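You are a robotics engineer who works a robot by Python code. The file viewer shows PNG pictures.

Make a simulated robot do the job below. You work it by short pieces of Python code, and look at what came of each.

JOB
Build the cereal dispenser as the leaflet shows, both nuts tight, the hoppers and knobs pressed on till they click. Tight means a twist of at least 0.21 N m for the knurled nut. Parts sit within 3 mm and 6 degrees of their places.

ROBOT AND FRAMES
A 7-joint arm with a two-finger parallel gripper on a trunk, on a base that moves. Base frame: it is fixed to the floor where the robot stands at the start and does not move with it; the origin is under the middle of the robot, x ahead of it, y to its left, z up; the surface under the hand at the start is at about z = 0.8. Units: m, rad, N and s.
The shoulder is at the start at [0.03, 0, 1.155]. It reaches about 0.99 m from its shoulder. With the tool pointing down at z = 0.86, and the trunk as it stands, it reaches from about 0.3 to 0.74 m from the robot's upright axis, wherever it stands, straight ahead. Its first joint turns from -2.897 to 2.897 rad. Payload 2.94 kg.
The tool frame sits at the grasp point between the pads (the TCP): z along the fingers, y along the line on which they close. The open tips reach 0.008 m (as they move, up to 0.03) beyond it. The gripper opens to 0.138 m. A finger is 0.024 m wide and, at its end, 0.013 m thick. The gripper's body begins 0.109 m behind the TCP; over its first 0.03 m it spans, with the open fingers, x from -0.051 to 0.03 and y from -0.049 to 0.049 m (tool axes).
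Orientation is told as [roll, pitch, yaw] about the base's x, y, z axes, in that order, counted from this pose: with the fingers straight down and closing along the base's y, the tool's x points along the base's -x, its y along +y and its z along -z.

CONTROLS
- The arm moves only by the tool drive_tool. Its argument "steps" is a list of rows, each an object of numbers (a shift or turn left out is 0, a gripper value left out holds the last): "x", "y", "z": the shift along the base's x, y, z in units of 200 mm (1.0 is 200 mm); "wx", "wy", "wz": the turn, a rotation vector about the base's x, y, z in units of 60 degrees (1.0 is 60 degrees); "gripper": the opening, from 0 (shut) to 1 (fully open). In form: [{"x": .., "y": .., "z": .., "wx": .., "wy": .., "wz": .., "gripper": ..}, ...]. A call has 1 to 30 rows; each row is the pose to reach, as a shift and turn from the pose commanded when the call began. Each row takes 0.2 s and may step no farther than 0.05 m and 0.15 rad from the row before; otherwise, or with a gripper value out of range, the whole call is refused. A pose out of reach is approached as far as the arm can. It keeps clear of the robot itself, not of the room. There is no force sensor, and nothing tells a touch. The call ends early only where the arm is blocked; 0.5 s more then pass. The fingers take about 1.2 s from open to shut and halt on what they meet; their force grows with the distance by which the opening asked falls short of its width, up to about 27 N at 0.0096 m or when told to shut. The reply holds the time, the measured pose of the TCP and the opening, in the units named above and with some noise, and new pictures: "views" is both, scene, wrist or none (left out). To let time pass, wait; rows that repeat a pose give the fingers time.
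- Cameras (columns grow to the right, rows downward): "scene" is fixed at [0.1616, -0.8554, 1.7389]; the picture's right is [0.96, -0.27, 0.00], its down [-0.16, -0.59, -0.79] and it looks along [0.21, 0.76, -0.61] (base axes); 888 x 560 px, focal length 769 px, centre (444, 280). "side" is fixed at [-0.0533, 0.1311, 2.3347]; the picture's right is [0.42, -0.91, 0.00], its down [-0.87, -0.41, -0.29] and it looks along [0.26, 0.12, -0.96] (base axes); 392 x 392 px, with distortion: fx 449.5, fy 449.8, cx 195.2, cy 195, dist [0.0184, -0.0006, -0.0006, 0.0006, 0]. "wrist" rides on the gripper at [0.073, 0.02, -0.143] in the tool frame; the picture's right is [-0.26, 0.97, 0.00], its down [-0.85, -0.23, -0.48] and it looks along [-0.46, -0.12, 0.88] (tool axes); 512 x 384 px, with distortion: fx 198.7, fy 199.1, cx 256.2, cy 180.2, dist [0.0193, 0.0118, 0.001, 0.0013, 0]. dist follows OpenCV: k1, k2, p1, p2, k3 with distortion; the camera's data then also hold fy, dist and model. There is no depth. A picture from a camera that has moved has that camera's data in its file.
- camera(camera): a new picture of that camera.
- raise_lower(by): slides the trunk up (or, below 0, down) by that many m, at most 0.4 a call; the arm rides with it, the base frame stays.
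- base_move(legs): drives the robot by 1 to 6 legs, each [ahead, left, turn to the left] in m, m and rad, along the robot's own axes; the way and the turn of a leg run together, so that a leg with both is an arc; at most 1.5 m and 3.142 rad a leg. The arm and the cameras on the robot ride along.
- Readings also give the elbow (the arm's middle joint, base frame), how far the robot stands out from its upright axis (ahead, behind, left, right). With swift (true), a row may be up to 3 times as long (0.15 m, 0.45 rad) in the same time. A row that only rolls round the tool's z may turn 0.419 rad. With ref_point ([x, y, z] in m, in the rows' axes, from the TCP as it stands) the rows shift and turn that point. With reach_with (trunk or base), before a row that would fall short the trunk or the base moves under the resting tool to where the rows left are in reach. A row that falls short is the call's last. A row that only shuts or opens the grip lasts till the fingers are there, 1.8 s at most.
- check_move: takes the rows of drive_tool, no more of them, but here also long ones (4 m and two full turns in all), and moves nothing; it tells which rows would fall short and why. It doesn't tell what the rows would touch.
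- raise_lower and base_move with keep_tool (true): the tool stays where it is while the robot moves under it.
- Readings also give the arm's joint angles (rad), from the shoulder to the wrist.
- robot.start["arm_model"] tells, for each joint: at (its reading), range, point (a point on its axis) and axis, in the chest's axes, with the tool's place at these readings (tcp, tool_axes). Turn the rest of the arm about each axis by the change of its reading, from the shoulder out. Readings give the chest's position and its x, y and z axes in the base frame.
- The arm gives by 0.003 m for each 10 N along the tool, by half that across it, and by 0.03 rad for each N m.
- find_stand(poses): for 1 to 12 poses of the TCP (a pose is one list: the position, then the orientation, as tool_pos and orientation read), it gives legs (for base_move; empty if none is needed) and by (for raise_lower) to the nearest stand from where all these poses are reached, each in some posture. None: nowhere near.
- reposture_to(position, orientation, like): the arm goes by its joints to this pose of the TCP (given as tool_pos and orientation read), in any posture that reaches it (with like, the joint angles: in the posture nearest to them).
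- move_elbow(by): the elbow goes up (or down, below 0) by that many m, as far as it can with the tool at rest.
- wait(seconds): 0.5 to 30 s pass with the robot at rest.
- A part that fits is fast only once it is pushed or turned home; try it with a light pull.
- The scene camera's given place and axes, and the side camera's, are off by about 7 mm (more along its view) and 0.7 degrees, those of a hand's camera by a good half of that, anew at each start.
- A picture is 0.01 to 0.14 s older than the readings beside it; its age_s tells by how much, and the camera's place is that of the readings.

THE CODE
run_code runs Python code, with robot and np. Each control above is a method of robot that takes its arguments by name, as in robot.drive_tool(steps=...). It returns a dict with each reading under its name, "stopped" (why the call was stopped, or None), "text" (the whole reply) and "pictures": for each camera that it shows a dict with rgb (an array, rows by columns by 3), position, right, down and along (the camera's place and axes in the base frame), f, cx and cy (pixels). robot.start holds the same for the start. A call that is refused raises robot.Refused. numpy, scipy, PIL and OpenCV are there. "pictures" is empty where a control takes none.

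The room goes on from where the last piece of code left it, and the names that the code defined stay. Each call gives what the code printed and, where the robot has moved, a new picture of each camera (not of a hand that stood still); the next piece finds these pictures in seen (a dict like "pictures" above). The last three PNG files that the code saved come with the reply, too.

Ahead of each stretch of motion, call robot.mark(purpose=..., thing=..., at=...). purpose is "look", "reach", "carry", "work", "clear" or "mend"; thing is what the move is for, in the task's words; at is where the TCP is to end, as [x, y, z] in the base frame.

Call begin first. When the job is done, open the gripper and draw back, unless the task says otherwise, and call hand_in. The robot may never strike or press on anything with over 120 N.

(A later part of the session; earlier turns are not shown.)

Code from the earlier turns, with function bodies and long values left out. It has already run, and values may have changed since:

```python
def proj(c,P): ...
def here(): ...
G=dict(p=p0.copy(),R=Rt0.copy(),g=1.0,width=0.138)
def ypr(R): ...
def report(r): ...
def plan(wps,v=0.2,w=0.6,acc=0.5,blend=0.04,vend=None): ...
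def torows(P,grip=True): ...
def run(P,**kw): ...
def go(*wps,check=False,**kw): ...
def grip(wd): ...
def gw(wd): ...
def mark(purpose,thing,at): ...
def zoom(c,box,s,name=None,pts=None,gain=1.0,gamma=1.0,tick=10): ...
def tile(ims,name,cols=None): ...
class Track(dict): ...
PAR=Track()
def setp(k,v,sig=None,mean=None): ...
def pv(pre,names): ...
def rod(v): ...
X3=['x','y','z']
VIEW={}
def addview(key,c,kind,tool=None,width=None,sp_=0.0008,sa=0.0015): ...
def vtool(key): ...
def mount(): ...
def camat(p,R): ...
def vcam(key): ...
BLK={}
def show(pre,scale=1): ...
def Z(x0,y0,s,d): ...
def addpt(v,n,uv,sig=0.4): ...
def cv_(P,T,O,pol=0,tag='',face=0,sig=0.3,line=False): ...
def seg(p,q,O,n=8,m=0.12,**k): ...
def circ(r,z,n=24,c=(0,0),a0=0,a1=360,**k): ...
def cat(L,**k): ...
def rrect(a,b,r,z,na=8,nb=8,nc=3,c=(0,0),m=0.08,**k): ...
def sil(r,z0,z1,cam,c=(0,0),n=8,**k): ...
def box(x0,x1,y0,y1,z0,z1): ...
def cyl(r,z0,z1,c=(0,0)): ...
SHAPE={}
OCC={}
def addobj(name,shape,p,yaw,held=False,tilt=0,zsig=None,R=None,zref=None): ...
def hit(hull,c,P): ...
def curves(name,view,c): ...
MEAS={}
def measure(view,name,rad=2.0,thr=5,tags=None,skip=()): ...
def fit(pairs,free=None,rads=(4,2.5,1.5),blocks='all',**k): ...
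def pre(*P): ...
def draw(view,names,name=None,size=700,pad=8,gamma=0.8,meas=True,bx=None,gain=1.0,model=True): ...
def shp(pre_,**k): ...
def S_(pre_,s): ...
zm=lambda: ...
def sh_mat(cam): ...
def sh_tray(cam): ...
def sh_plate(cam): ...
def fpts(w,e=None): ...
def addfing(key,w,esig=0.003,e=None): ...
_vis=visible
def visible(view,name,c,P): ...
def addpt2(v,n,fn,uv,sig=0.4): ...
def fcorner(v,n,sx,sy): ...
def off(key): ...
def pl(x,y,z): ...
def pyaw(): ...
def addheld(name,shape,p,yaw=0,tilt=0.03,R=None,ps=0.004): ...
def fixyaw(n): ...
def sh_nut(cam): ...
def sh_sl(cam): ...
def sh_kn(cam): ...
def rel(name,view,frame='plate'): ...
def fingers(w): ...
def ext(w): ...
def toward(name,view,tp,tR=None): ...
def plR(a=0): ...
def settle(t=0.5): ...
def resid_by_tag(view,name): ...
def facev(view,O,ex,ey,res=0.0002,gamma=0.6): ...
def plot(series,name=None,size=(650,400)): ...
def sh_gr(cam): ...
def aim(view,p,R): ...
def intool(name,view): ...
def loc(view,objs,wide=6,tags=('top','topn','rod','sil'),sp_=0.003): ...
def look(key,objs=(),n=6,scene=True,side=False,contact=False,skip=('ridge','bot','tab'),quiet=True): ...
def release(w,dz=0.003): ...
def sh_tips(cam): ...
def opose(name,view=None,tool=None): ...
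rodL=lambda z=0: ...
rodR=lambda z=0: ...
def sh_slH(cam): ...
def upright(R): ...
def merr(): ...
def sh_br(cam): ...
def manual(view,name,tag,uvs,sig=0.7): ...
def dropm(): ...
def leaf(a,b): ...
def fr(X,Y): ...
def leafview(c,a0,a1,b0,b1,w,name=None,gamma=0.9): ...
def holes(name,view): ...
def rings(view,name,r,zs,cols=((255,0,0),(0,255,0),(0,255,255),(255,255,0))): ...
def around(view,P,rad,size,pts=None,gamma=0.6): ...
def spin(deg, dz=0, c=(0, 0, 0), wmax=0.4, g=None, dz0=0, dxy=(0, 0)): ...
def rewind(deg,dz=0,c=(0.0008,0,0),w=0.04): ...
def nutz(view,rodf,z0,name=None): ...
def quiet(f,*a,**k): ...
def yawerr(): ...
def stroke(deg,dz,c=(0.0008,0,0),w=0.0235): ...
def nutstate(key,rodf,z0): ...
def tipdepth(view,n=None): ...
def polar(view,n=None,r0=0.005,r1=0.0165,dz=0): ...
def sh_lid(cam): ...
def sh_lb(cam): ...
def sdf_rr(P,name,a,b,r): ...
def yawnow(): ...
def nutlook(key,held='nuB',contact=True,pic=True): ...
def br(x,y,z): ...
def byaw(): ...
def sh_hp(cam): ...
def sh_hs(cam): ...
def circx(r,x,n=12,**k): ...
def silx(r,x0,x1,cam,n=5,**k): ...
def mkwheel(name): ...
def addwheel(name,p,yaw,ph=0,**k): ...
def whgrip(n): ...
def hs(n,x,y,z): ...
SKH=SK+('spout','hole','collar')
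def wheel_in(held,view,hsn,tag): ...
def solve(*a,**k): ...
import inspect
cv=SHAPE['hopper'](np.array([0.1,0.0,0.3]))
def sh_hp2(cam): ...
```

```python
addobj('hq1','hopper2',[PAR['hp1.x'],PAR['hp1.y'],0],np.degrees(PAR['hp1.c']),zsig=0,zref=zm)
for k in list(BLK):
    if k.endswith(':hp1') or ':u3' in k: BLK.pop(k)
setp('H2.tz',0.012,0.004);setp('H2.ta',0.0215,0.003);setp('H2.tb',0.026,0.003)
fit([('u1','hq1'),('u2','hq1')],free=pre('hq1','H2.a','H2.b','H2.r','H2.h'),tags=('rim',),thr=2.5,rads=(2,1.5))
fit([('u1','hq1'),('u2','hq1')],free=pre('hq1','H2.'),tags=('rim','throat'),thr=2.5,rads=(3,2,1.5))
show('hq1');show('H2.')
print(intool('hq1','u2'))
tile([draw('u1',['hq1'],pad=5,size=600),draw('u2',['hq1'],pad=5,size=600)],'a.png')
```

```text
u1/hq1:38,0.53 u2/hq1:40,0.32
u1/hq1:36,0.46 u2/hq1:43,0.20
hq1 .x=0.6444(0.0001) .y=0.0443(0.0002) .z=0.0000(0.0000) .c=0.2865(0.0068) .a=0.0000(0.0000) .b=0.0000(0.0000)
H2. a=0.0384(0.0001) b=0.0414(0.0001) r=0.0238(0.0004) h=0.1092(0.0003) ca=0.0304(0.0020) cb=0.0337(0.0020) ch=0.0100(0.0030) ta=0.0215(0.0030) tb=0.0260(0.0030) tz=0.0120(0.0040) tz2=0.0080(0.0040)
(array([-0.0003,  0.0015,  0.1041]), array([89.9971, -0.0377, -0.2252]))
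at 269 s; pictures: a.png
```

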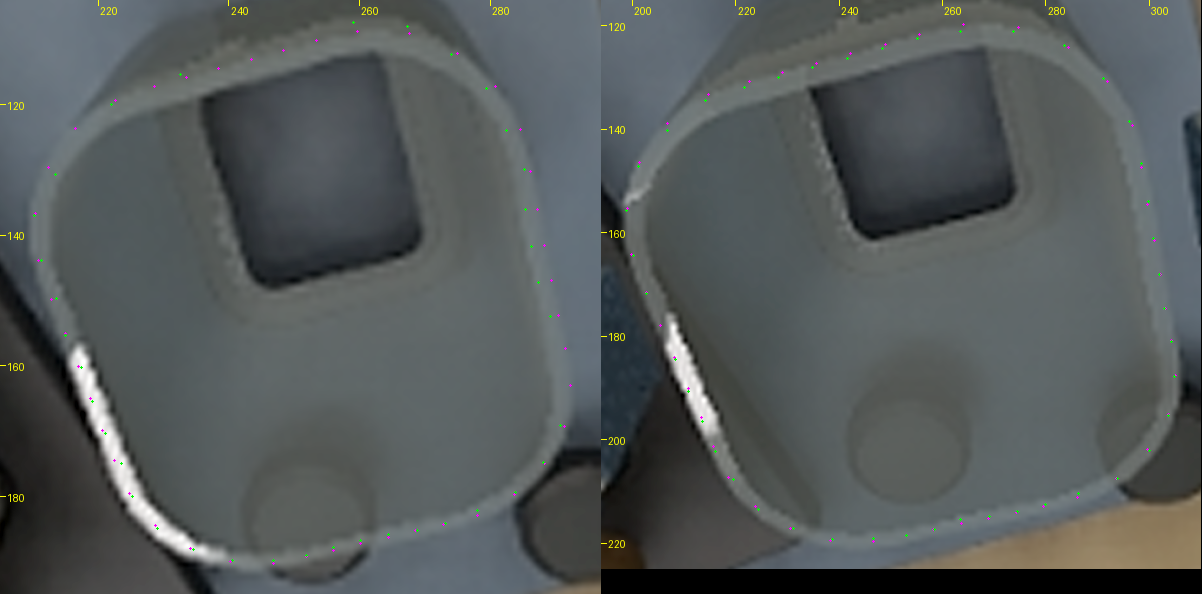

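```python
for v in('u1','u2'):VIEW[v]['objs']=['plate']
OCC['hopper2']=lambda self_:[]
fr_=pre('hq1','H2.','u1.','u2.')
fit([('u1','hq1'),('u2','hq1')],free=fr_,tags=('rim','throat'),thr=2.5,rads=(3,2,1.5))
show('hq1');show('H2.');show('u1.');show('u2.')
print(intool('hq1','u2'))
tile([draw('u1',['hq1'],pad=5,size=600),draw('u2',['hq1'],pad=5,size=600)],'a.png')
```

```text
u1/hq1:65,0.32 u2/hq1:68,0.18
hq1 .x=0.6446(0.0001) .y=0.0437(0.0002) .z=0.0000(0.0000) .c=0.2840(0.0054) .a=0.0000(0.0000) .b=0.0000(0.0000)
H2. a=0.0385(0.0001) b=0.0410(0.0001) r=0.0233(0.0004) h=0.1090(0.0003) ca=0.0304(0.0020) cb=0.0337(0.0020) ch=0.0100(0.0030) ta=0.0209(0.0001) tb=0.0235(0.0002) tz=0.0144(0.0008) tz2=0.0080(0.0040)
u1. x=0.0007(0.0001) y=0.0006(0.0002) z=-0.0006(0.0001) a=-0.0007(0.0005) b=0.0002(0.0006) c=-0.0007(0.0008)
u2. x=0.0011(0.0001) y=-0.0003(0.0002) z=-0.0005(0.0002) a=0.0002(0.0008) b=0.0012(0.0008) c=-0.0019(0.0008)
(array([-0.0006,  0.0016,  0.1041]), array([89.929 , -0.0443, -0.268 ]))
at 269 s; pictures: a.png
```

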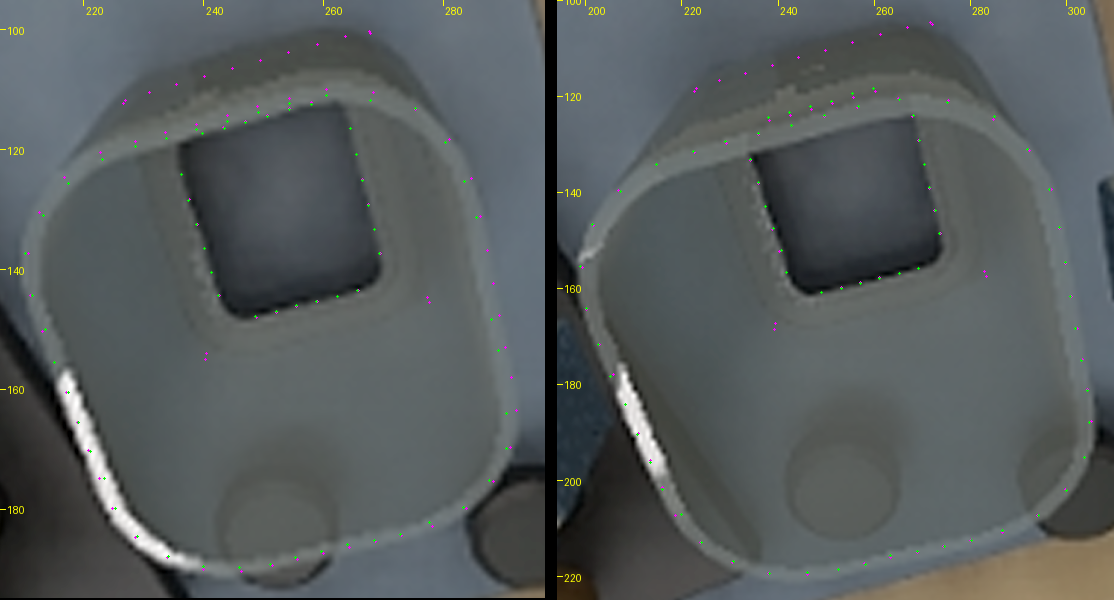

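```python
shp('H2',a=(0.040,0.0005),b=(0.043,0.001),r=(0.025,0.002),t=(0.003,0.001))
def sh_hp2(cam):
    a,b,r,h,ca,cb,ch,ta,tb,tz,t=S_('H2','a b r h ca cb ch ta tb tz t')
    L=[rrect(a-t/2,b-t/2,r-t/2,h,6,6,5,pol=1,line=True,tag='rim',sig=0.6),rrect(a,b,r,h,6,6,5,pol=0,face=-1,tag='rout',sig=0.3),rrect(a-t,b-t,r-t,h,6,6,5,pol=-1,tag='rin',sig=0.3),
       rrect(ca,cb,0.001,0.0,8,8,0,face=1,pol=-1,tag='foot',sig=0.5)]
    fx=[cam[0]>ca,cam[0]<-ca];fy=[cam[1]>cb,cam[1]<-cb]
    for i,s in enumerate((1,-1)):
        for j,u in enumerate((1,-1)):
            L.append(seg((s*ca,u*cb,0),(s*ca,u*cb,ch),(0,u,0) if fx[i] else (s,0,0),2,0.3,pol=-1,tag='cvert' if fx[i]!=fy[j] else 'bot',sig=0.5))
    sy=np.sign(cam[1])
    L.append(cat([seg((-ta+.005,-sy*tb,tz),(ta-.005,-sy*tb,tz),(0,-sy,0),6)]+[seg((s*ta,-sy*(tb-.005),tz),(s*ta,sy*(tb-.012),tz),(s,0,0),6) for s in(1,-1)],pol=-1,tag='throat',sig=0.3))
    return L
SHAPE['hopper2']=sh_hp2
for k in list(BLK):
    if k.endswith(':hq1') or k.endswith(':hpH'): BLK.pop(k)
setp('hq1.y',0.0442,0.02)
TG=('rout','rin','throat')
fit([('u1','hq1'),('u2','hq1')],free=fr_,tags=TG,thr=2.0,rads=(1.5,1.2,1.0))
show('hq1');show('H2.');show('u1.');show('u2.')
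print(intool('hq1','u2'))
addheld('hpH','hopper2',[-0.0003,0,0.1041],yaw=90.0,tilt=0.02)
fit([('u4','hpH')],free=pre('hpH'),tags=TG,thr=2.0,rads=(2,1.2,1.0)); show('hpH')
tile([draw('u1',['hq1'],pad=5,size=600),draw('u2',['hq1'],pad=5,size=600)],'a.png')
draw('u4',['hpH'],'b.png',pad=5,size=900)
```

```text
u1/hq1:94,0.08 u2/hq1:94,0.10
hq1 .x=0.6442(0.0001) .y=0.0433(0.0004) .z=0.0000(0.0000) .c=0.2837(0.0028) .a=0.0000(0.0000) .b=0.0000(0.0000)
H2. a=0.0393(0.0002) b=0.0423(0.0002) r=0.0244(0.0002) h=0.1083(0.0009) ca=0.0304(0.0020) cb=0.0337(0.0020) ch=0.0100(0.0030) ta=0.0212(0.0002) tb=0.0247(0.0005) tz=0.0101(0.0016) tz2=0.0080(0.0040) t=0.0031(0.0001)
u1. x=0.0008(0.0001) y=0.0004(0.0001) z=-0.0007(0.0001) a=-0.0007(0.0005) b=0.0009(0.0006) c=-0.0017(0.0008)
u2. x=0.0007(0.0001) y=-0.0000(0.0001) z=-0.0009(0.0002) a=-0.0005(0.0007) b=0.0009(0.0008) c=-0.0008(0.0007)
(array([-0.0011,  0.0014,  0.1037]), array([89.85  , -0.0423, -0.2231]))
u4/hpH:83,0.10
hpH .x=-0.0011(0.0002) .y=0.0007(0.0002) .z=0.1040(0.0001) .c=1.5692(0.0038) .a=0.0117(0.0016) .b=0.0006(0.0017)
at 269 s; pictures: a.png, b.png
```

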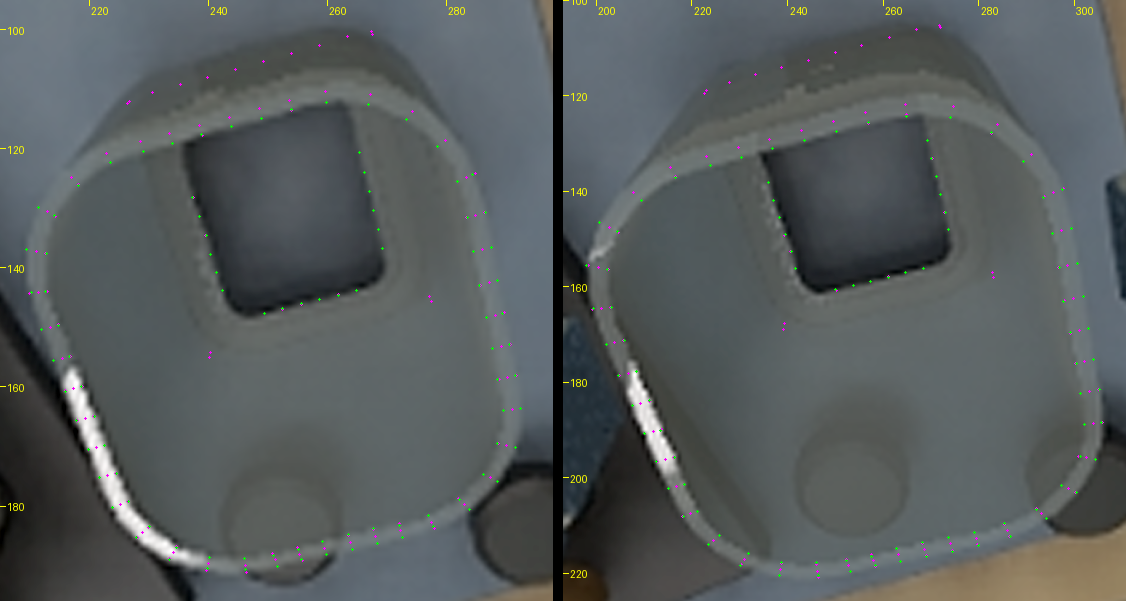

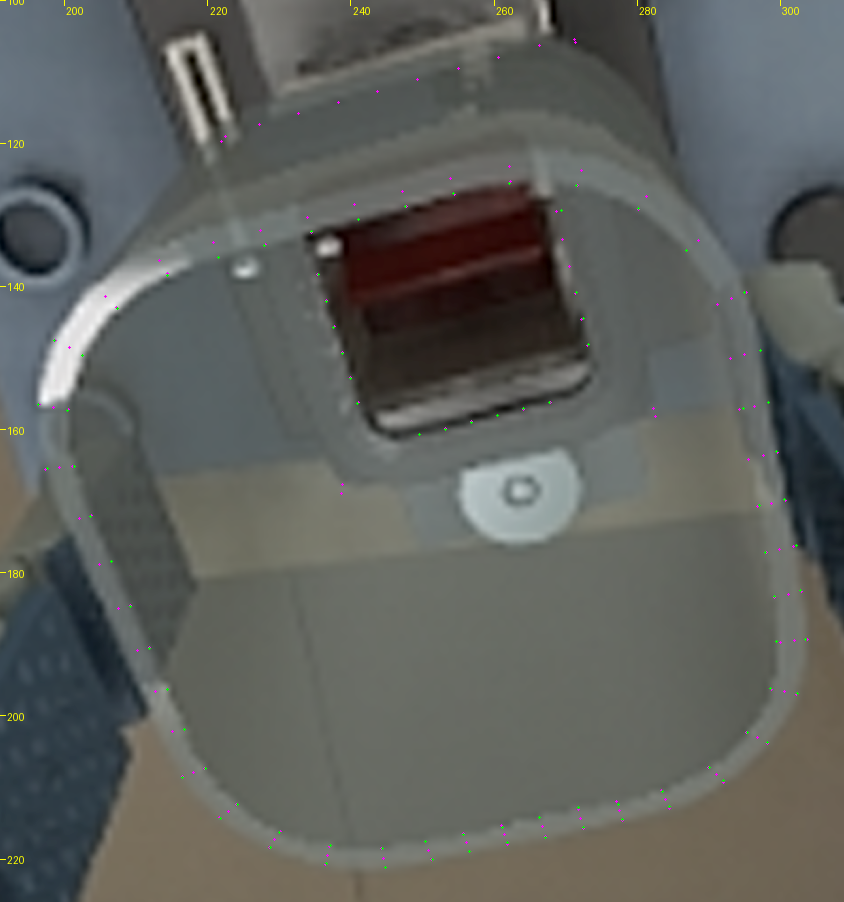

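```python
VIEW['u4S']['objs']=['plate'];VIEW['u4']['objs']=['plate']
VIEW['u4S']['excl']=[]
# housing in the scene view: only edges not hidden by the collar
VIEW['u4S']['skip']=SKH+('in','slotw','under')
OCC['hopper2']=lambda self_:[] if self_ else [box(-.031,.031,-.034,.034,0,.012),box(-.04,.04,-.043,.043,.025,.11)]
VIEW['u4S']['objs']=['plate','hpH']
measure('u4S','hsR',1.5)
r_=BLK['e:u4S:hsR']()*MEAS['e:u4S:hsR'][3]; print(np.round(r_,2))
measure('u4S','hpH',1.5,thr=3,tags=('foot','cvert','rout','rim'))
r_=BLK['e:u4S:hpH']()*MEAS['e:u4S:hpH'][3]; print(np.round(r_,2))
draw('u4S',['hpH','hsR'],'b.png',pad=6,size=1100)
print(rel('hpH','u4'),rel('hsR','u4'))
```

```text
[ 0.1  -1.14 -0.23 -0.05 -0.1  -0.67 -1.12 -0.06  0.02 -0.11  0.06 -0.05  0.38  0.29  0.15 -0.04  0.3   0.27]
[-0.83 -0.85 -0.71 -0.78 -0.86 -0.86  1.02  1.34  1.49  1.27  1.41  1.17  1.31 -0.87 -1.55 -1.52  1.07  1.26  1.15  1.45  1.49  1.37  1.3   0.8   0.12 -0.38
  0.66 -1.09 -0.91 -1.02  0.61  0.67  0.66  0.01 -0.19  0.58  0.18 -0.51  0.25  0.27  0.54  0.47 -0.52 -0.54  1.16 -0.75 -0.46 -0.7   1.04  1.17  1.28  1.22]
(array([ 0.0101, -0.0578,  0.172 ]), array([-0.3793, -0.6328, -0.0071])) (array([ 0.0071, -0.0558,  0.0814]), array([-0.1377,  0.    ,  0.    ]))
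at 269 s; pictures: b.png
```

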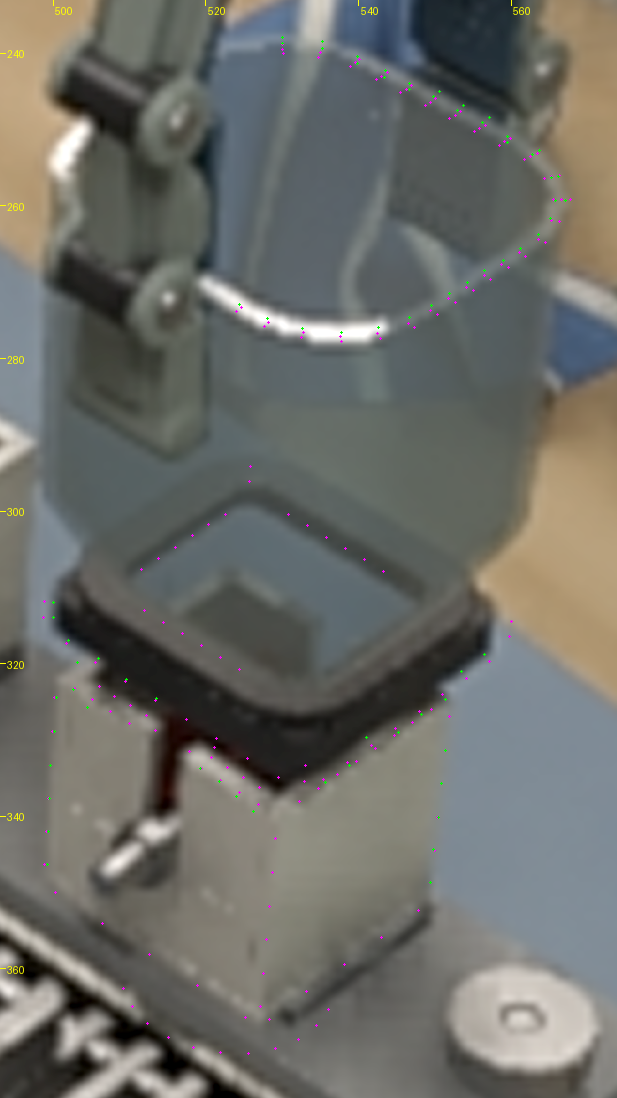

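```python
L=[]
for nm in('hp1','hp2'):
    P0=np.array([PAR[nm+'.x'],PAR[nm+'.y'],zm()+0.005])
    for v,V in VIEW.items():
        if V['kind']!='wrist' or v[0]=='u':continue
        c=vcam(v);d=P0-c['position'];uv=proj(c,P0[None])[0]
        if d@c['along']>0.05 and 20<uv[0]<492 and 20<uv[1]<250:
            L.append((round(float(d@c['along']),3),nm,v,uv.round(),round(np.degrees(np.arcsin(-d[2]/np.linalg.norm(d))))))
L.sort(key=lambda x:x[0])
for l in L[:24]:print(l)
ims=[around(v,np.array([PAR[nm+'.x'],PAR[nm+'.y'],zm()+0.01]),0.06,450,gamma=0.5) for _,nm,v,_,_ in L[:12]]
tile(ims,'a.png',cols=4)
```

```text
(0.149, 'hp2', 'r2', array([206.,  47.]), 78)
(0.149, 'hp2', 'r3', array([207.,  49.]), 78)
(0.184, 'hp2', 'r1', array([216.,  51.]), 80)
(0.2, 'hp2', 'p1', array([485.,  83.]), 45)
(0.216, 'hp1', 't5', array([363., 172.]), 52)
(0.216, 'hp1', 't6', array([362., 172.]), 52)
(0.218, 'hp2', 'm2', array([359., 206.]), 46)
(0.218, 'hp2', 'm3', array([358., 207.]), 46)
(0.223, 'hp2', 'i2', array([159., 125.]), 62)
(0.223, 'hp2', 'i3', array([158., 124.]), 62)
(0.228, 'hp1', 't4', array([356., 168.]), 54)
(0.233, 'hp1', 'g2', array([103., 223.]), 38)
(0.233, 'hp1', 'g3', array([103., 223.]), 38)
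(0.249, 'hp2', 'm1', array([346., 188.]), 51)
(0.254, 'hp1', 'b6', array([378., 119.]), 57)
(0.264, 'hp1', 'b2', array([478., 162.]), 38)
(0.265, 'hp1', 'g1', array([124., 206.]), 43)
(0.277, 'hp2', 'i1', array([176., 114.]), 68)
(0.288, 'hp1', 'n14', array([142., 120.]), 60)
(0.288, 'hp1', 'n15', array([143., 120.]), 60)
(0.289, 'hp1', 'a2', array([433., 199.]), 39)
(0.289, 'hp1', 'a3', array([434., 199.]), 39)
(0.291, 'hp1', 'n13', array([144., 121.]), 60)
(0.293, 'hp1', 'n11', array([144., 120.]), 60)
at 269 s; pictures: none, as the robot has not moved
```

```python
sel=[l for l in L if l[2] in('p1','t6','m3','i3','g3','b6')]
ims=[around(v,np.array([PAR[nm+'.x'],PAR[nm+'.y'],zm()+0.01]),0.055,520,gamma=0.55) for _,nm,v,_,_ in sel]
print([l[2] for l in sel],[type(i) for i in ims],[i.size for i in ims])
tile(ims,'d.png',cols=3)
```

```text
['p1', 't6', 'm3', 'i3', 'g3', 'b6'] [<class 'PIL.Image.Image'>, <class 'PIL.Image.Image'>, <class 'PIL.Image.Image'>, <class 'PIL.Image.Image'>, <class 'PIL.Image.Image'>, <class 'PIL.Image.Image'>] [(512, 384), (512, 384), (512, 384), (512, 384), (512, 384), (512, 384)]
at 269 s; pictures: d.png
```

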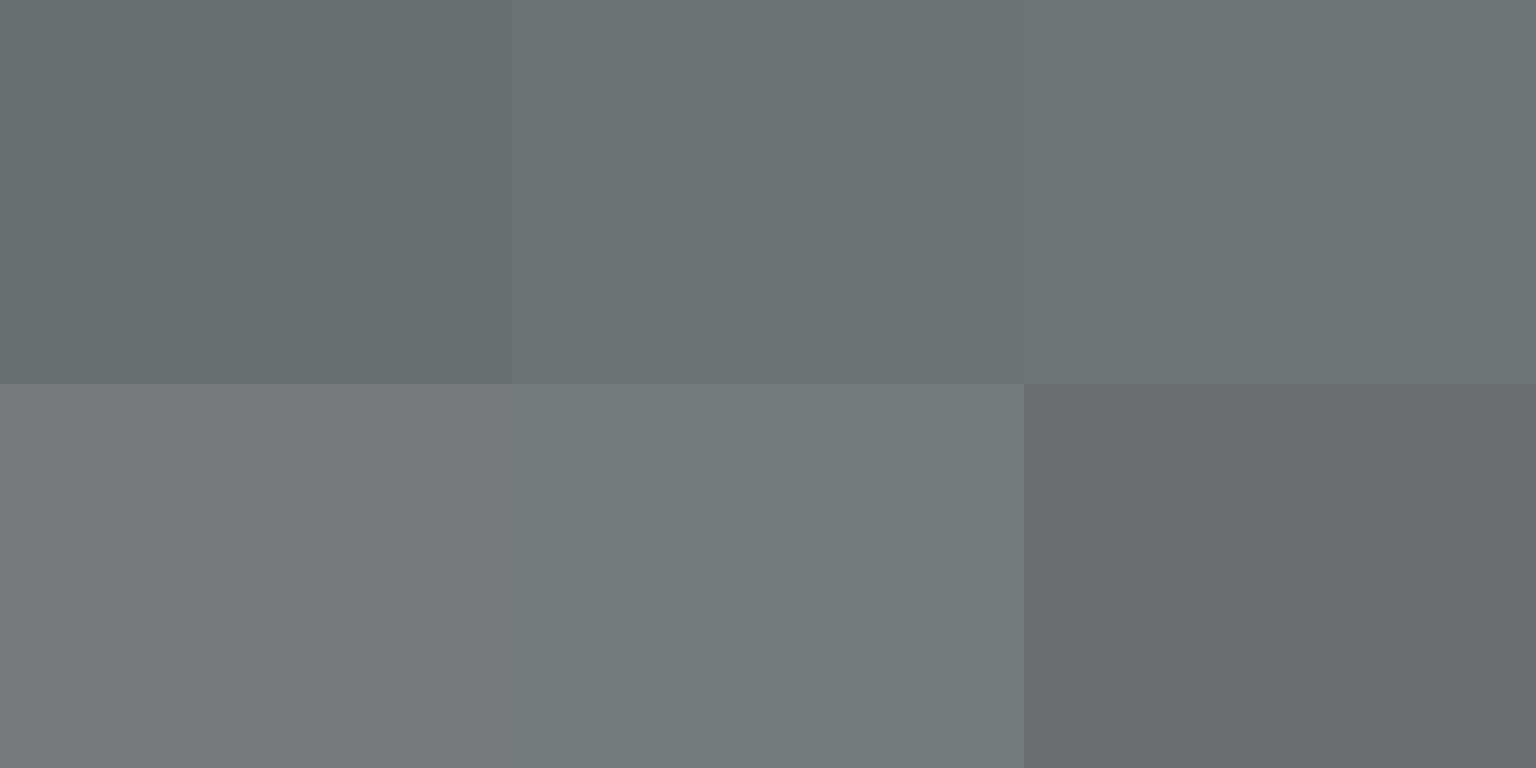

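```python
ims=[around(v,np.array([PAR[nm+'.x'],PAR[nm+'.y'],zm()+0.01]),50,520,gamma=0.55) for _,nm,v,_,_ in sel]
tile(ims,'d.png',cols=3)
```

```text
at 269 s; pictures: d.png
```

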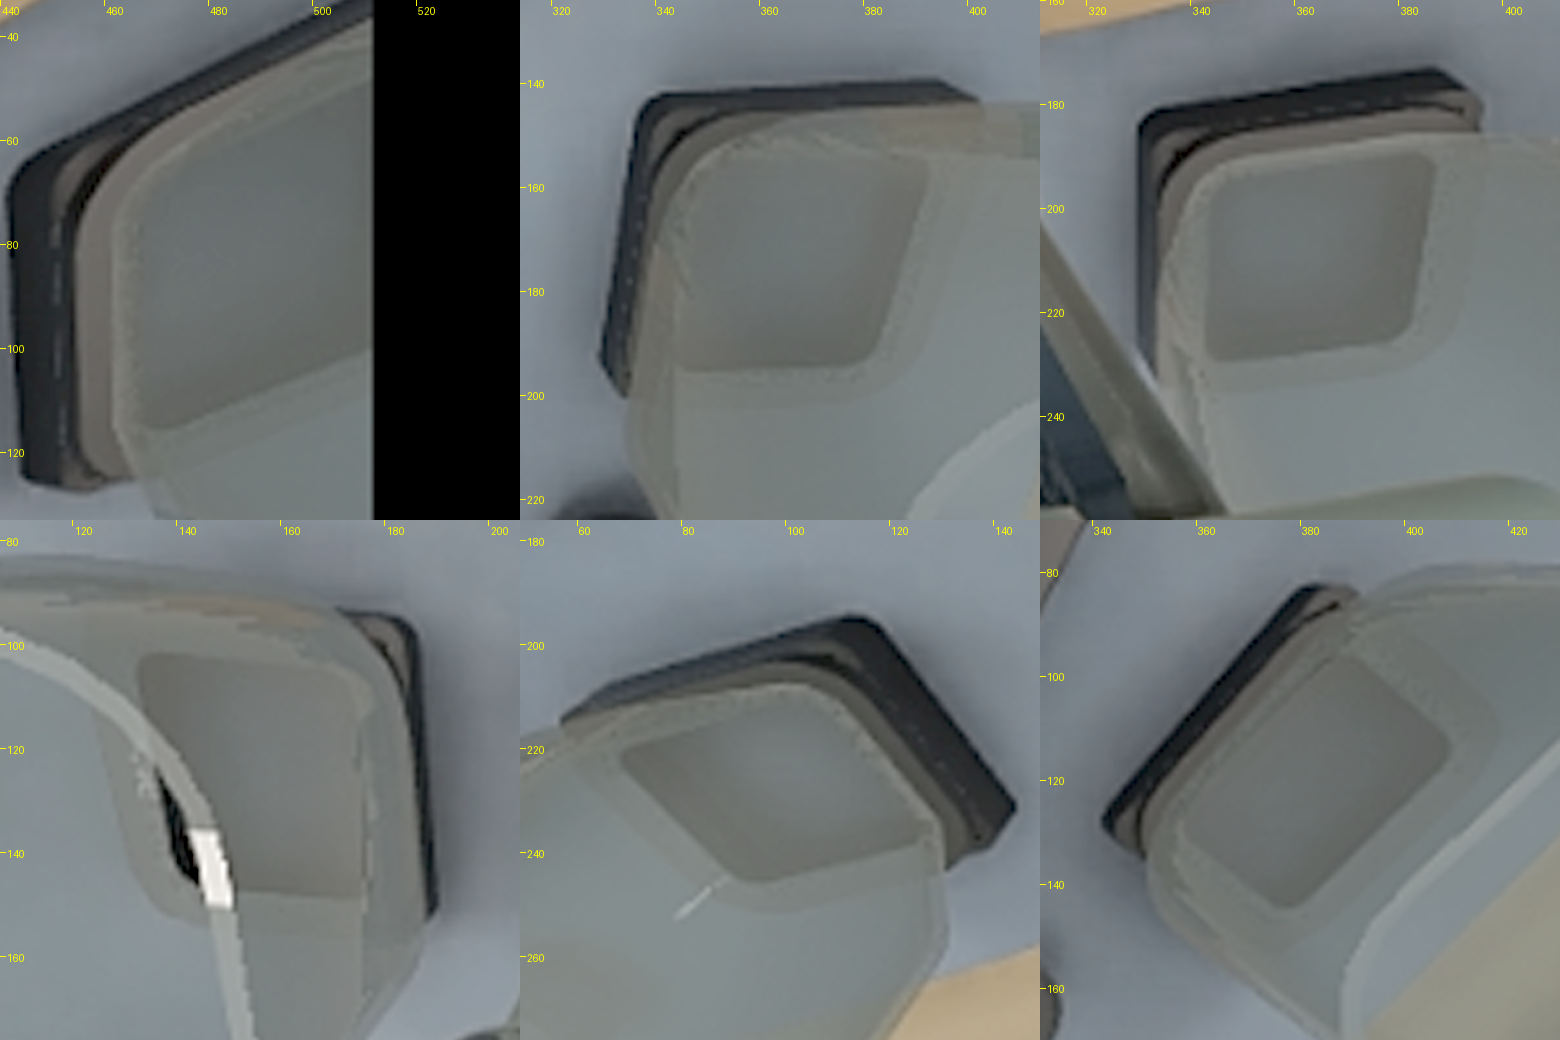

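```python
shp('H2',cr=(0.004,0.002),ca=(0.030,0.002),cb=(0.033,0.002),z0=(0.0,0.002))
def sh_hp2(cam):
    a,b,r,h,ca,cb,ch,ta,tb,tz,t,cr,z0=S_('H2','a b r h ca cb ch ta tb tz t cr z0')
    L=[rrect(a-t/2,b-t/2,r-t/2,h,6,6,5,pol=1,line=True,tag='rim',sig=0.6),rrect(a,b,r,h,6,6,5,pol=0,face=-1,tag='rout',sig=0.3),rrect(a-t,b-t,r-t,h,6,6,5,pol=-1,tag='rin',sig=0.3),
       rrect(ca,cb,cr,z0,8,8,2,face=1,pol=-1,tag='foot',sig=0.4)]
    fx=[cam[0]>ca,cam[0]<-ca];fy=[cam[1]>cb,cam[1]<-cb]
    for i,s in enumerate((1,-1)):
        for j,u in enumerate((1,-1)):
            c0=np.array([s*(ca-cr),u*(cb-cr)]);d=cam[:2]-c0;d/=np.linalg.norm(d);n=np.array([-d[1],d[0]]);n*=np.sign(n@c0);q=c0+n*cr
            L.append(seg((*q,z0),(*q,z0+ch),(*n,0),2,0.35,pol=-1,tag='cvert' if fx[i]!=fy[j] else 'bot',sig=0.4))
    sy=np.sign(cam[1])
    L.append(cat([seg((-ta+.005,-sy*tb,tz),(ta-.005,-sy*tb,tz),(0,-sy,0),6)]+[seg((s*ta,-sy*(tb-.005),tz),(s*ta,sy*(tb-.012),tz),(s,0,0),6) for s in(1,-1)],pol=-1,tag='throat',sig=0.3))
    return L
SHAPE['hopper2']=sh_hp2
for k in list(BLK):
    if k.endswith(':hq1') or k.endswith(':hpH'): BLK.pop(k)
for v in('u1','u2'):measure(v,'hq1',1.0,thr=2,tags=TG)
measure('u4','hpH',1.0,thr=2,tags=TG)
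old=['t6','g3','b6','b2','a3','n15']
sv={v:VIEW[v].get('objs') for v in old}
for v in old: VIEW[v]['objs']=[o for o in (sv[v] or []) if o!='hp1']
fr_=pre('hq1','H2.','u1.','u2.','hpH')
for rad in(2,1.5,1.2):
    for v in old: measure(v,'hq1',rad,thr=6,tags=('foot','cvert'))
    measure('u4S','hpH',rad,thr=4,tags=('foot','cvert','rim'))
    solve(fr_,None,it=4,hub=1.5)
show('hq1');show('H2.');show('hpH')
for k in BLK:
    if k.endswith(':hq1') or k.endswith(':hpH'): print(k,len(MEAS[k][0]),np.median(np.abs(BLK[k]()*MEAS[k][3])).round(2))
print(rel('hpH','u4'))
tile([draw(v,['hq1'],pad=5,size=520) for v in old],'a.png',cols=3)
draw('u4S',['hpH','hsR'],'b.png',pad=6,size=1100)
```

```text
hq1 .x=0.6442(0.0001) .y=0.0443(0.0001) .z=0.0000(0.0000) .c=0.2846(0.0023) .a=0.0000(0.0000) .b=0.0000(0.0000)
H2. a=0.0388(0.0001) b=0.0418(0.0001) r=0.0242(0.0002) h=0.1101(0.0002) ca=0.0298(0.0002) cb=0.0334(0.0001) ch=0.0100(0.0030) ta=0.0210(0.0001) tb=0.0245(0.0004) tz=0.0133(0.0012) tz2=0.0080(0.0040) t=0.0031(0.0001) cr=0.0049(0.0005) z0=-0.0005(0.0002)
hpH .x=0.0002(0.0002) .y=0.0010(0.0002) .z=0.1041(0.0002) .c=1.5687(0.0039) .a=0.0128(0.0018) .b=0.0047(0.0017)
e:u1:hq1 94 0.09
e:u2:hq1 94 0.11
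e:u4:hpH 81 0.11
e:t6:hq1 24 0.3
e:g3:hq1 23 0.32
e:b6:hq1 13 0.39
e:b2:hq1 23 0.13
e:a3:hq1 13 0.04
e:n15:hq1 15 0.15
e:u4S:hpH 43 0.19
(array([ 0.0105, -0.0565,  0.1719]), array([-0.4122, -0.6923,  0.2325]))
at 269 s; pictures: a.png, b.png
```

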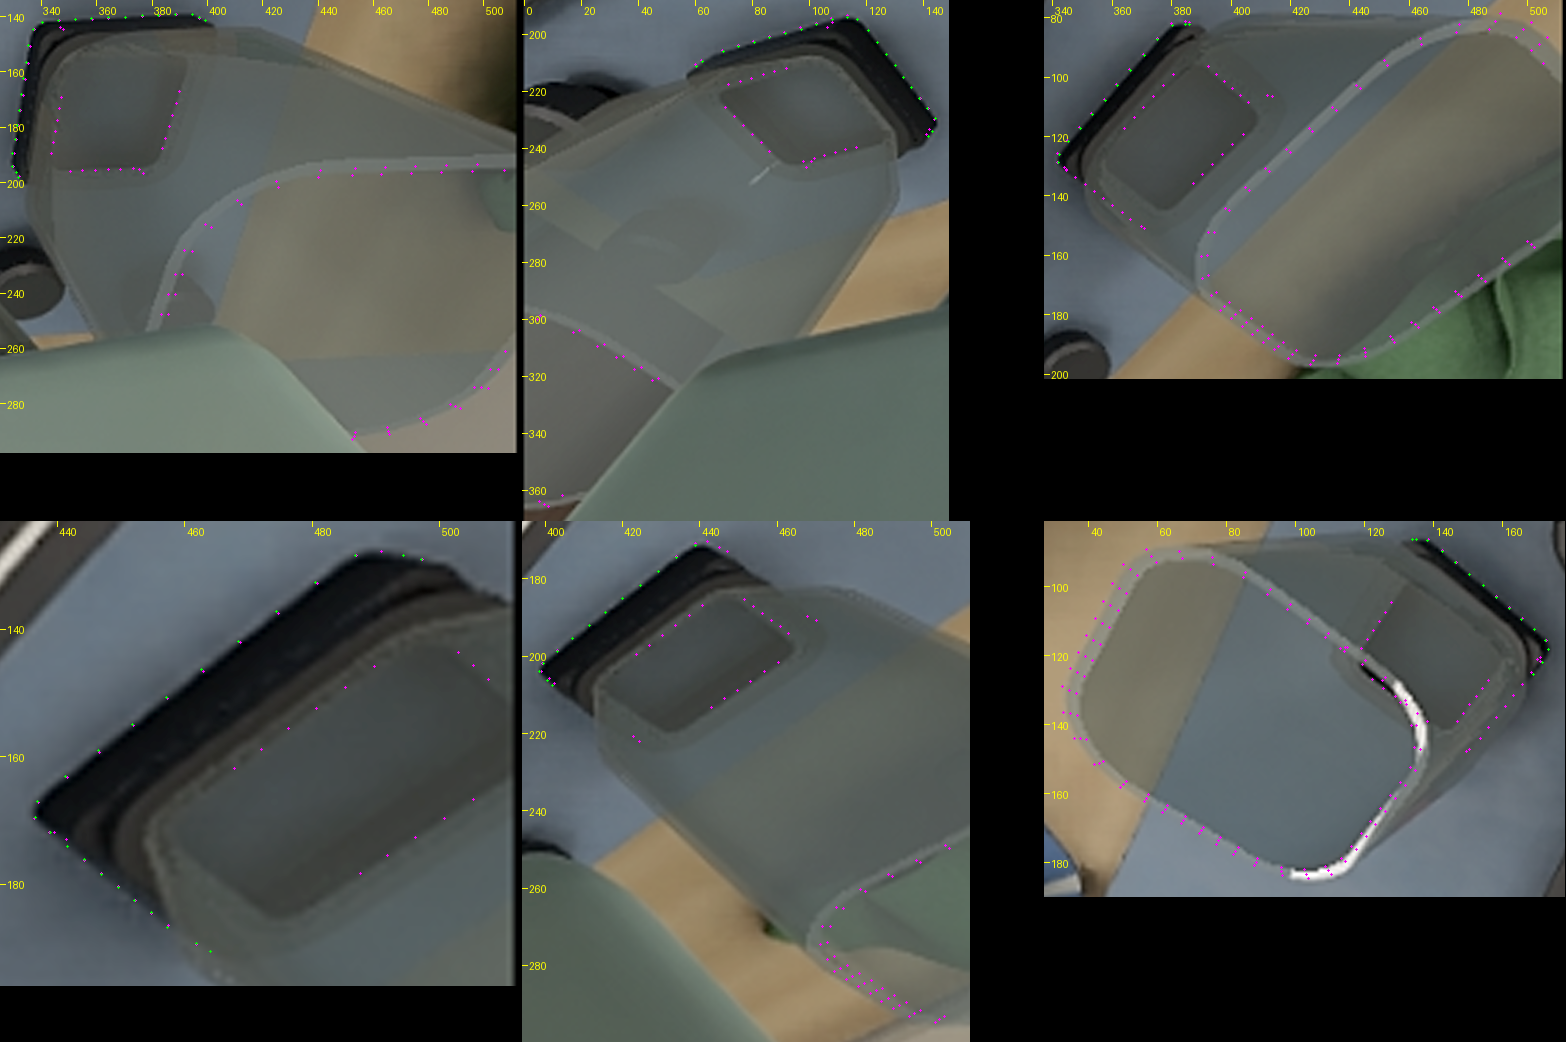

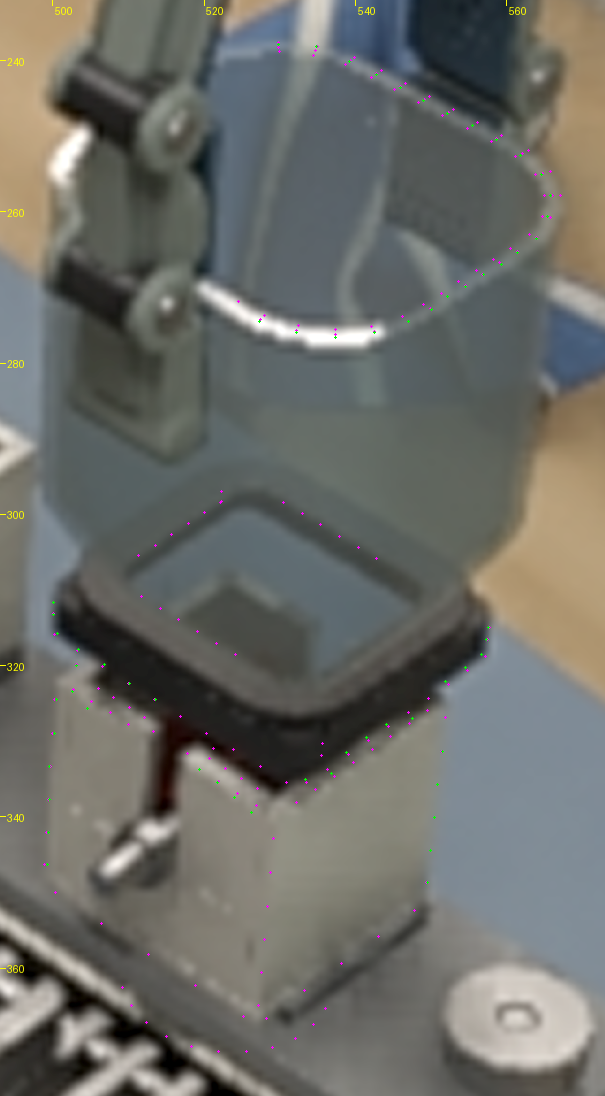

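```python
for v in old: VIEW[v]['objs']=sv[v]
k=toward('hpH','u4',hs('hsR',0,0,0.079),opose('hsR')[1]);e0=merr();print(k['p']-G['p'],ypr(k['R']))
go(dict(p=k['p']+[0,0,0.005],R=k['R']),dict(p=k['p']+[0,0,-0.004]),v=0.02,blend=0.001)
print(e0,merr())
look('u5',['plate'],skip=SKH,contact=True)
loc('u5',['plate','hsL','brP','kn1','kn2'],wide=3,tags=('top','topn'))
def hpfit(n,view,src,hsn):
    addheld(n,'hopper2',pv(src+'.',X3),yaw=np.degrees(PAR[src+'.c']),tilt=0.02)
    for a in 'ab':setp(n+'.'+a,PAR[src+'.'+a],0.02)
    fit([(view,n)],free=pre(n+'.'),tags=TG,thr=2.0,rads=(2.5,1.5,1.0)); show(n+'.')
    print('rel',rel(n,view),rel(hsn,view))
    VIEW[view+'S']['objs']=['plate',n]
    tile([draw(view,[n],pad=5,size=700),draw(view+'S',[n,hsn],pad=5,size=700,model=False)],'a.png')
hpfit('hpH5','u5','hpH','hsR')
```

```text
[-0.0024  0.     -0.0115] [-61.3488   0.2275  -0.694 ]
t 269.8 stop None | p [ 0.5186 -0.0254  1.0872] ypr [-61.55   0.42  -0.46] | err mm [-0.2  0.9  4.2] deg [-0.06 -0.3  -0.2 ] | w 0.078 | q [-0.058, 0.674, -0.616, 1.272, 0.372, 1.309, 0.525] chest z 1.1539
[ 2.1307 -0.5898  0.8525] [0.502  0.9771 4.4393]
u5 mean err [0.5 1.  4.4] [-0.05 -0.34 -0.11]
u5/plate:39,0.12
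u5/plate:103,0.13 u5/hsL:63,0.20 u5/brP:54,0.78 u5/kn1:11,0.19 u5/kn2:13,0.27
u5. x=0.0001(0.0001) y=0.0001(0.0001) z=-0.0017(0.0002) a=-0.0004(0.0008) b=0.0012(0.0006) c=0.0011(0.0007)
u5/hpH5:88,0.10
hpH5. x=0.0001(0.0002) y=0.0009(0.0001) z=0.1042(0.0001) c=1.5674(0.0037) a=0.0108(0.0013) b=0.0042(0.0017)
rel (array([ 0.006 , -0.0547,  0.1594]), array([ 0.0368, -0.1294, -0.1792])) (array([ 0.0071, -0.0558,  0.0814]), array([-0.1377,  0.    ,  0.    ]))
at 270 s; pictures: scene, wrist, side, a.png
```

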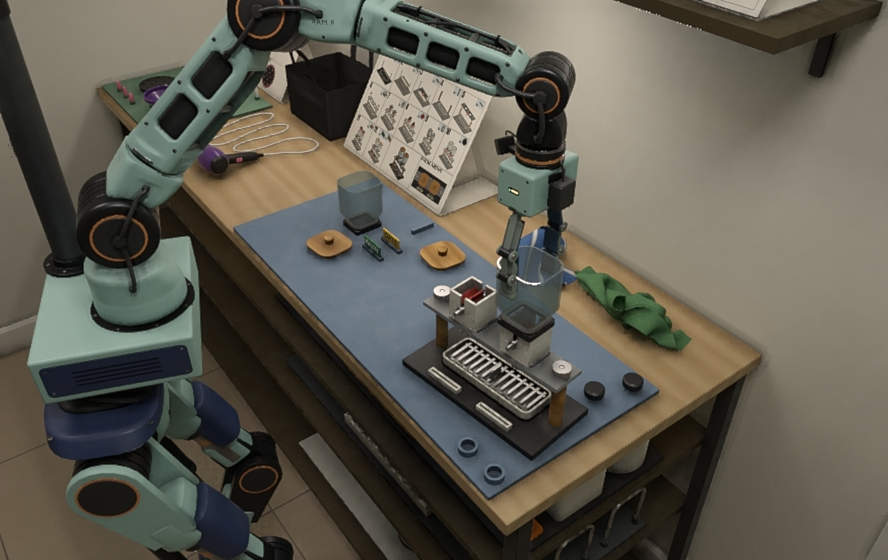

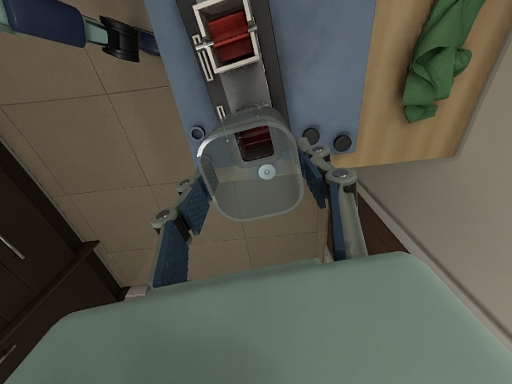

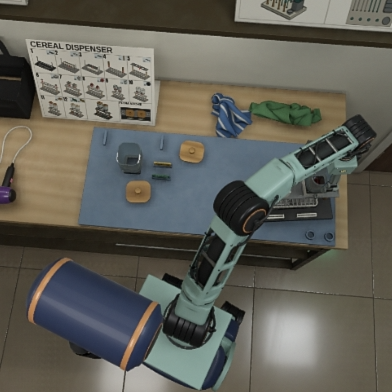

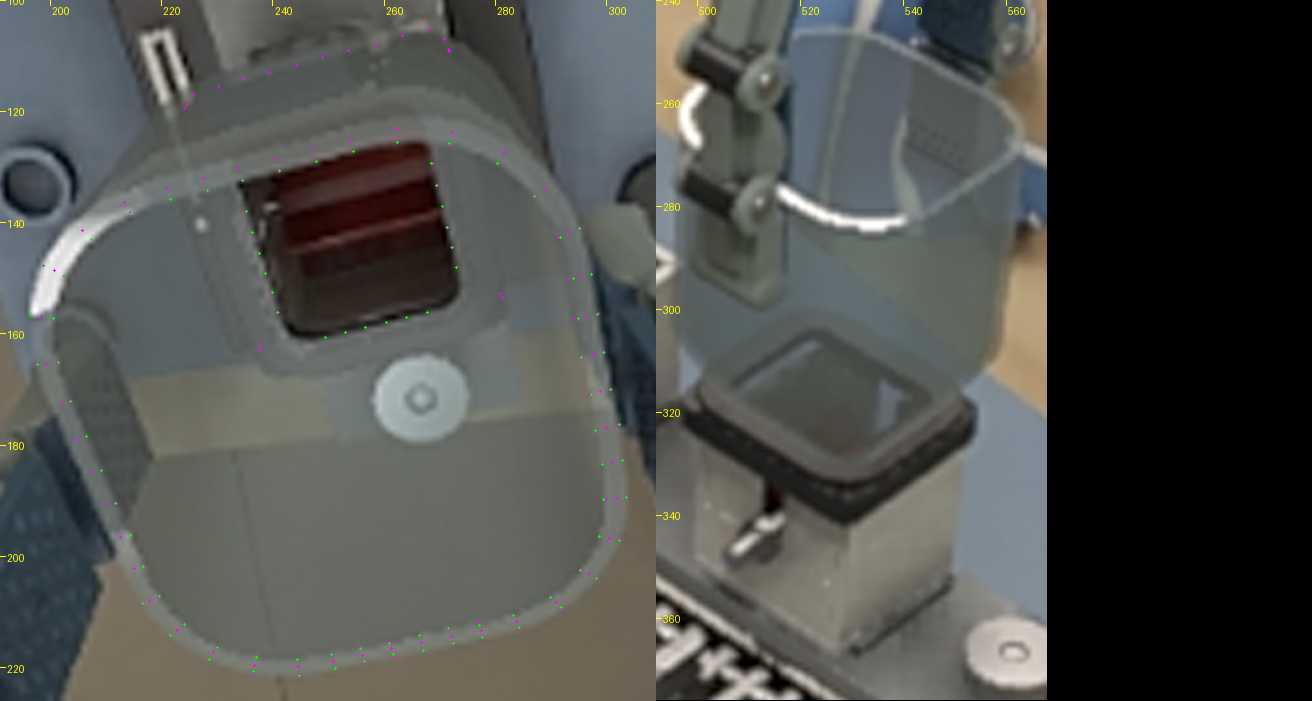

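```python
VIEW['u5S']['skip']=SKH+('in','slotw','under','top')
for o,kw in(('hsR',dict(tags=('vert',))),('hpH5',dict(thr=4,tags=('foot','cvert')))):
    measure('u5S',o,2,**kw);key='e:u5S:'+o
    print(o);print(np.c_[MEAS[key][1],MEAS[key][2],BLK[key]()*MEAS[key][3]].round(2))
draw('u5S',['hpH5','hsR'],'a.png',bx=(488,300,565,372),size=1100,gamma=0.6)
zoom(vcam('u5'),(215,100,295,180),12,'b.png',gamma=0.5)
```

```text
hsR
[[549.48 348.72   0.99   0.11  -0.07]
 [550.03 344.44   0.99   0.11  -0.13]
 [550.44 340.11   0.99   0.11  -0.05]
 [551.36 335.79   0.99   0.11  -0.49]
 [551.49 331.35   0.99   0.11  -0.11]
 [499.38 346.3   -1.    -0.06   0.55]
 [499.5  342.01  -1.    -0.06   0.41]
 [499.47 337.67  -1.    -0.06   0.12]
 [499.77 333.32  -1.    -0.06   0.16]
 [500.53 328.95  -1.    -0.06   0.65]]
hpH5
[[524.22 340.13  -0.53   0.85   0.34]
 [520.72 337.88  -0.53   0.85   0.37]
 [517.37 335.46  -0.53   0.85   0.64]
 [512.97 334.76  -0.53   0.85  -1.11]
 [510.33 331.31  -0.53   0.85   0.4 ]
 [506.89 329.18  -0.53   0.85   0.37]
 [503.44 327.12  -0.53   0.85   0.27]
 [500.08 324.98  -0.53   0.85   0.3 ]
 [532.65 340.23   0.58   0.81   0.54]
 [535.26 338.27   0.58   0.81   0.62]
 [537.96 336.48   0.58   0.81   0.51]
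 [540.56 334.58   0.58   0.81   0.55]
 [543.14 332.7    0.58   0.81   0.59]
 [545.77 330.91   0.58   0.81   0.52]
 [548.32 329.03   0.58   0.81   0.58]
 [550.89 327.22   0.58   0.81   0.55]
 [497.5  322.73  -0.82   0.57   0.71]
 [527.71 341.83  -0.27   0.96   0.58]
 [529.97 341.77   0.27   0.96   0.66]
 [553.   325.51   0.9    0.44   0.59]
 [553.95 323.53   0.99   0.11  -0.1 ]
 [554.23 322.01   0.99   0.11  -0.21]
 [497.04 320.39  -1.    -0.05   0.32]
 [496.28 318.82  -1.    -0.05  -0.52]]
at 270 s; pictures: a.png, b.png
```

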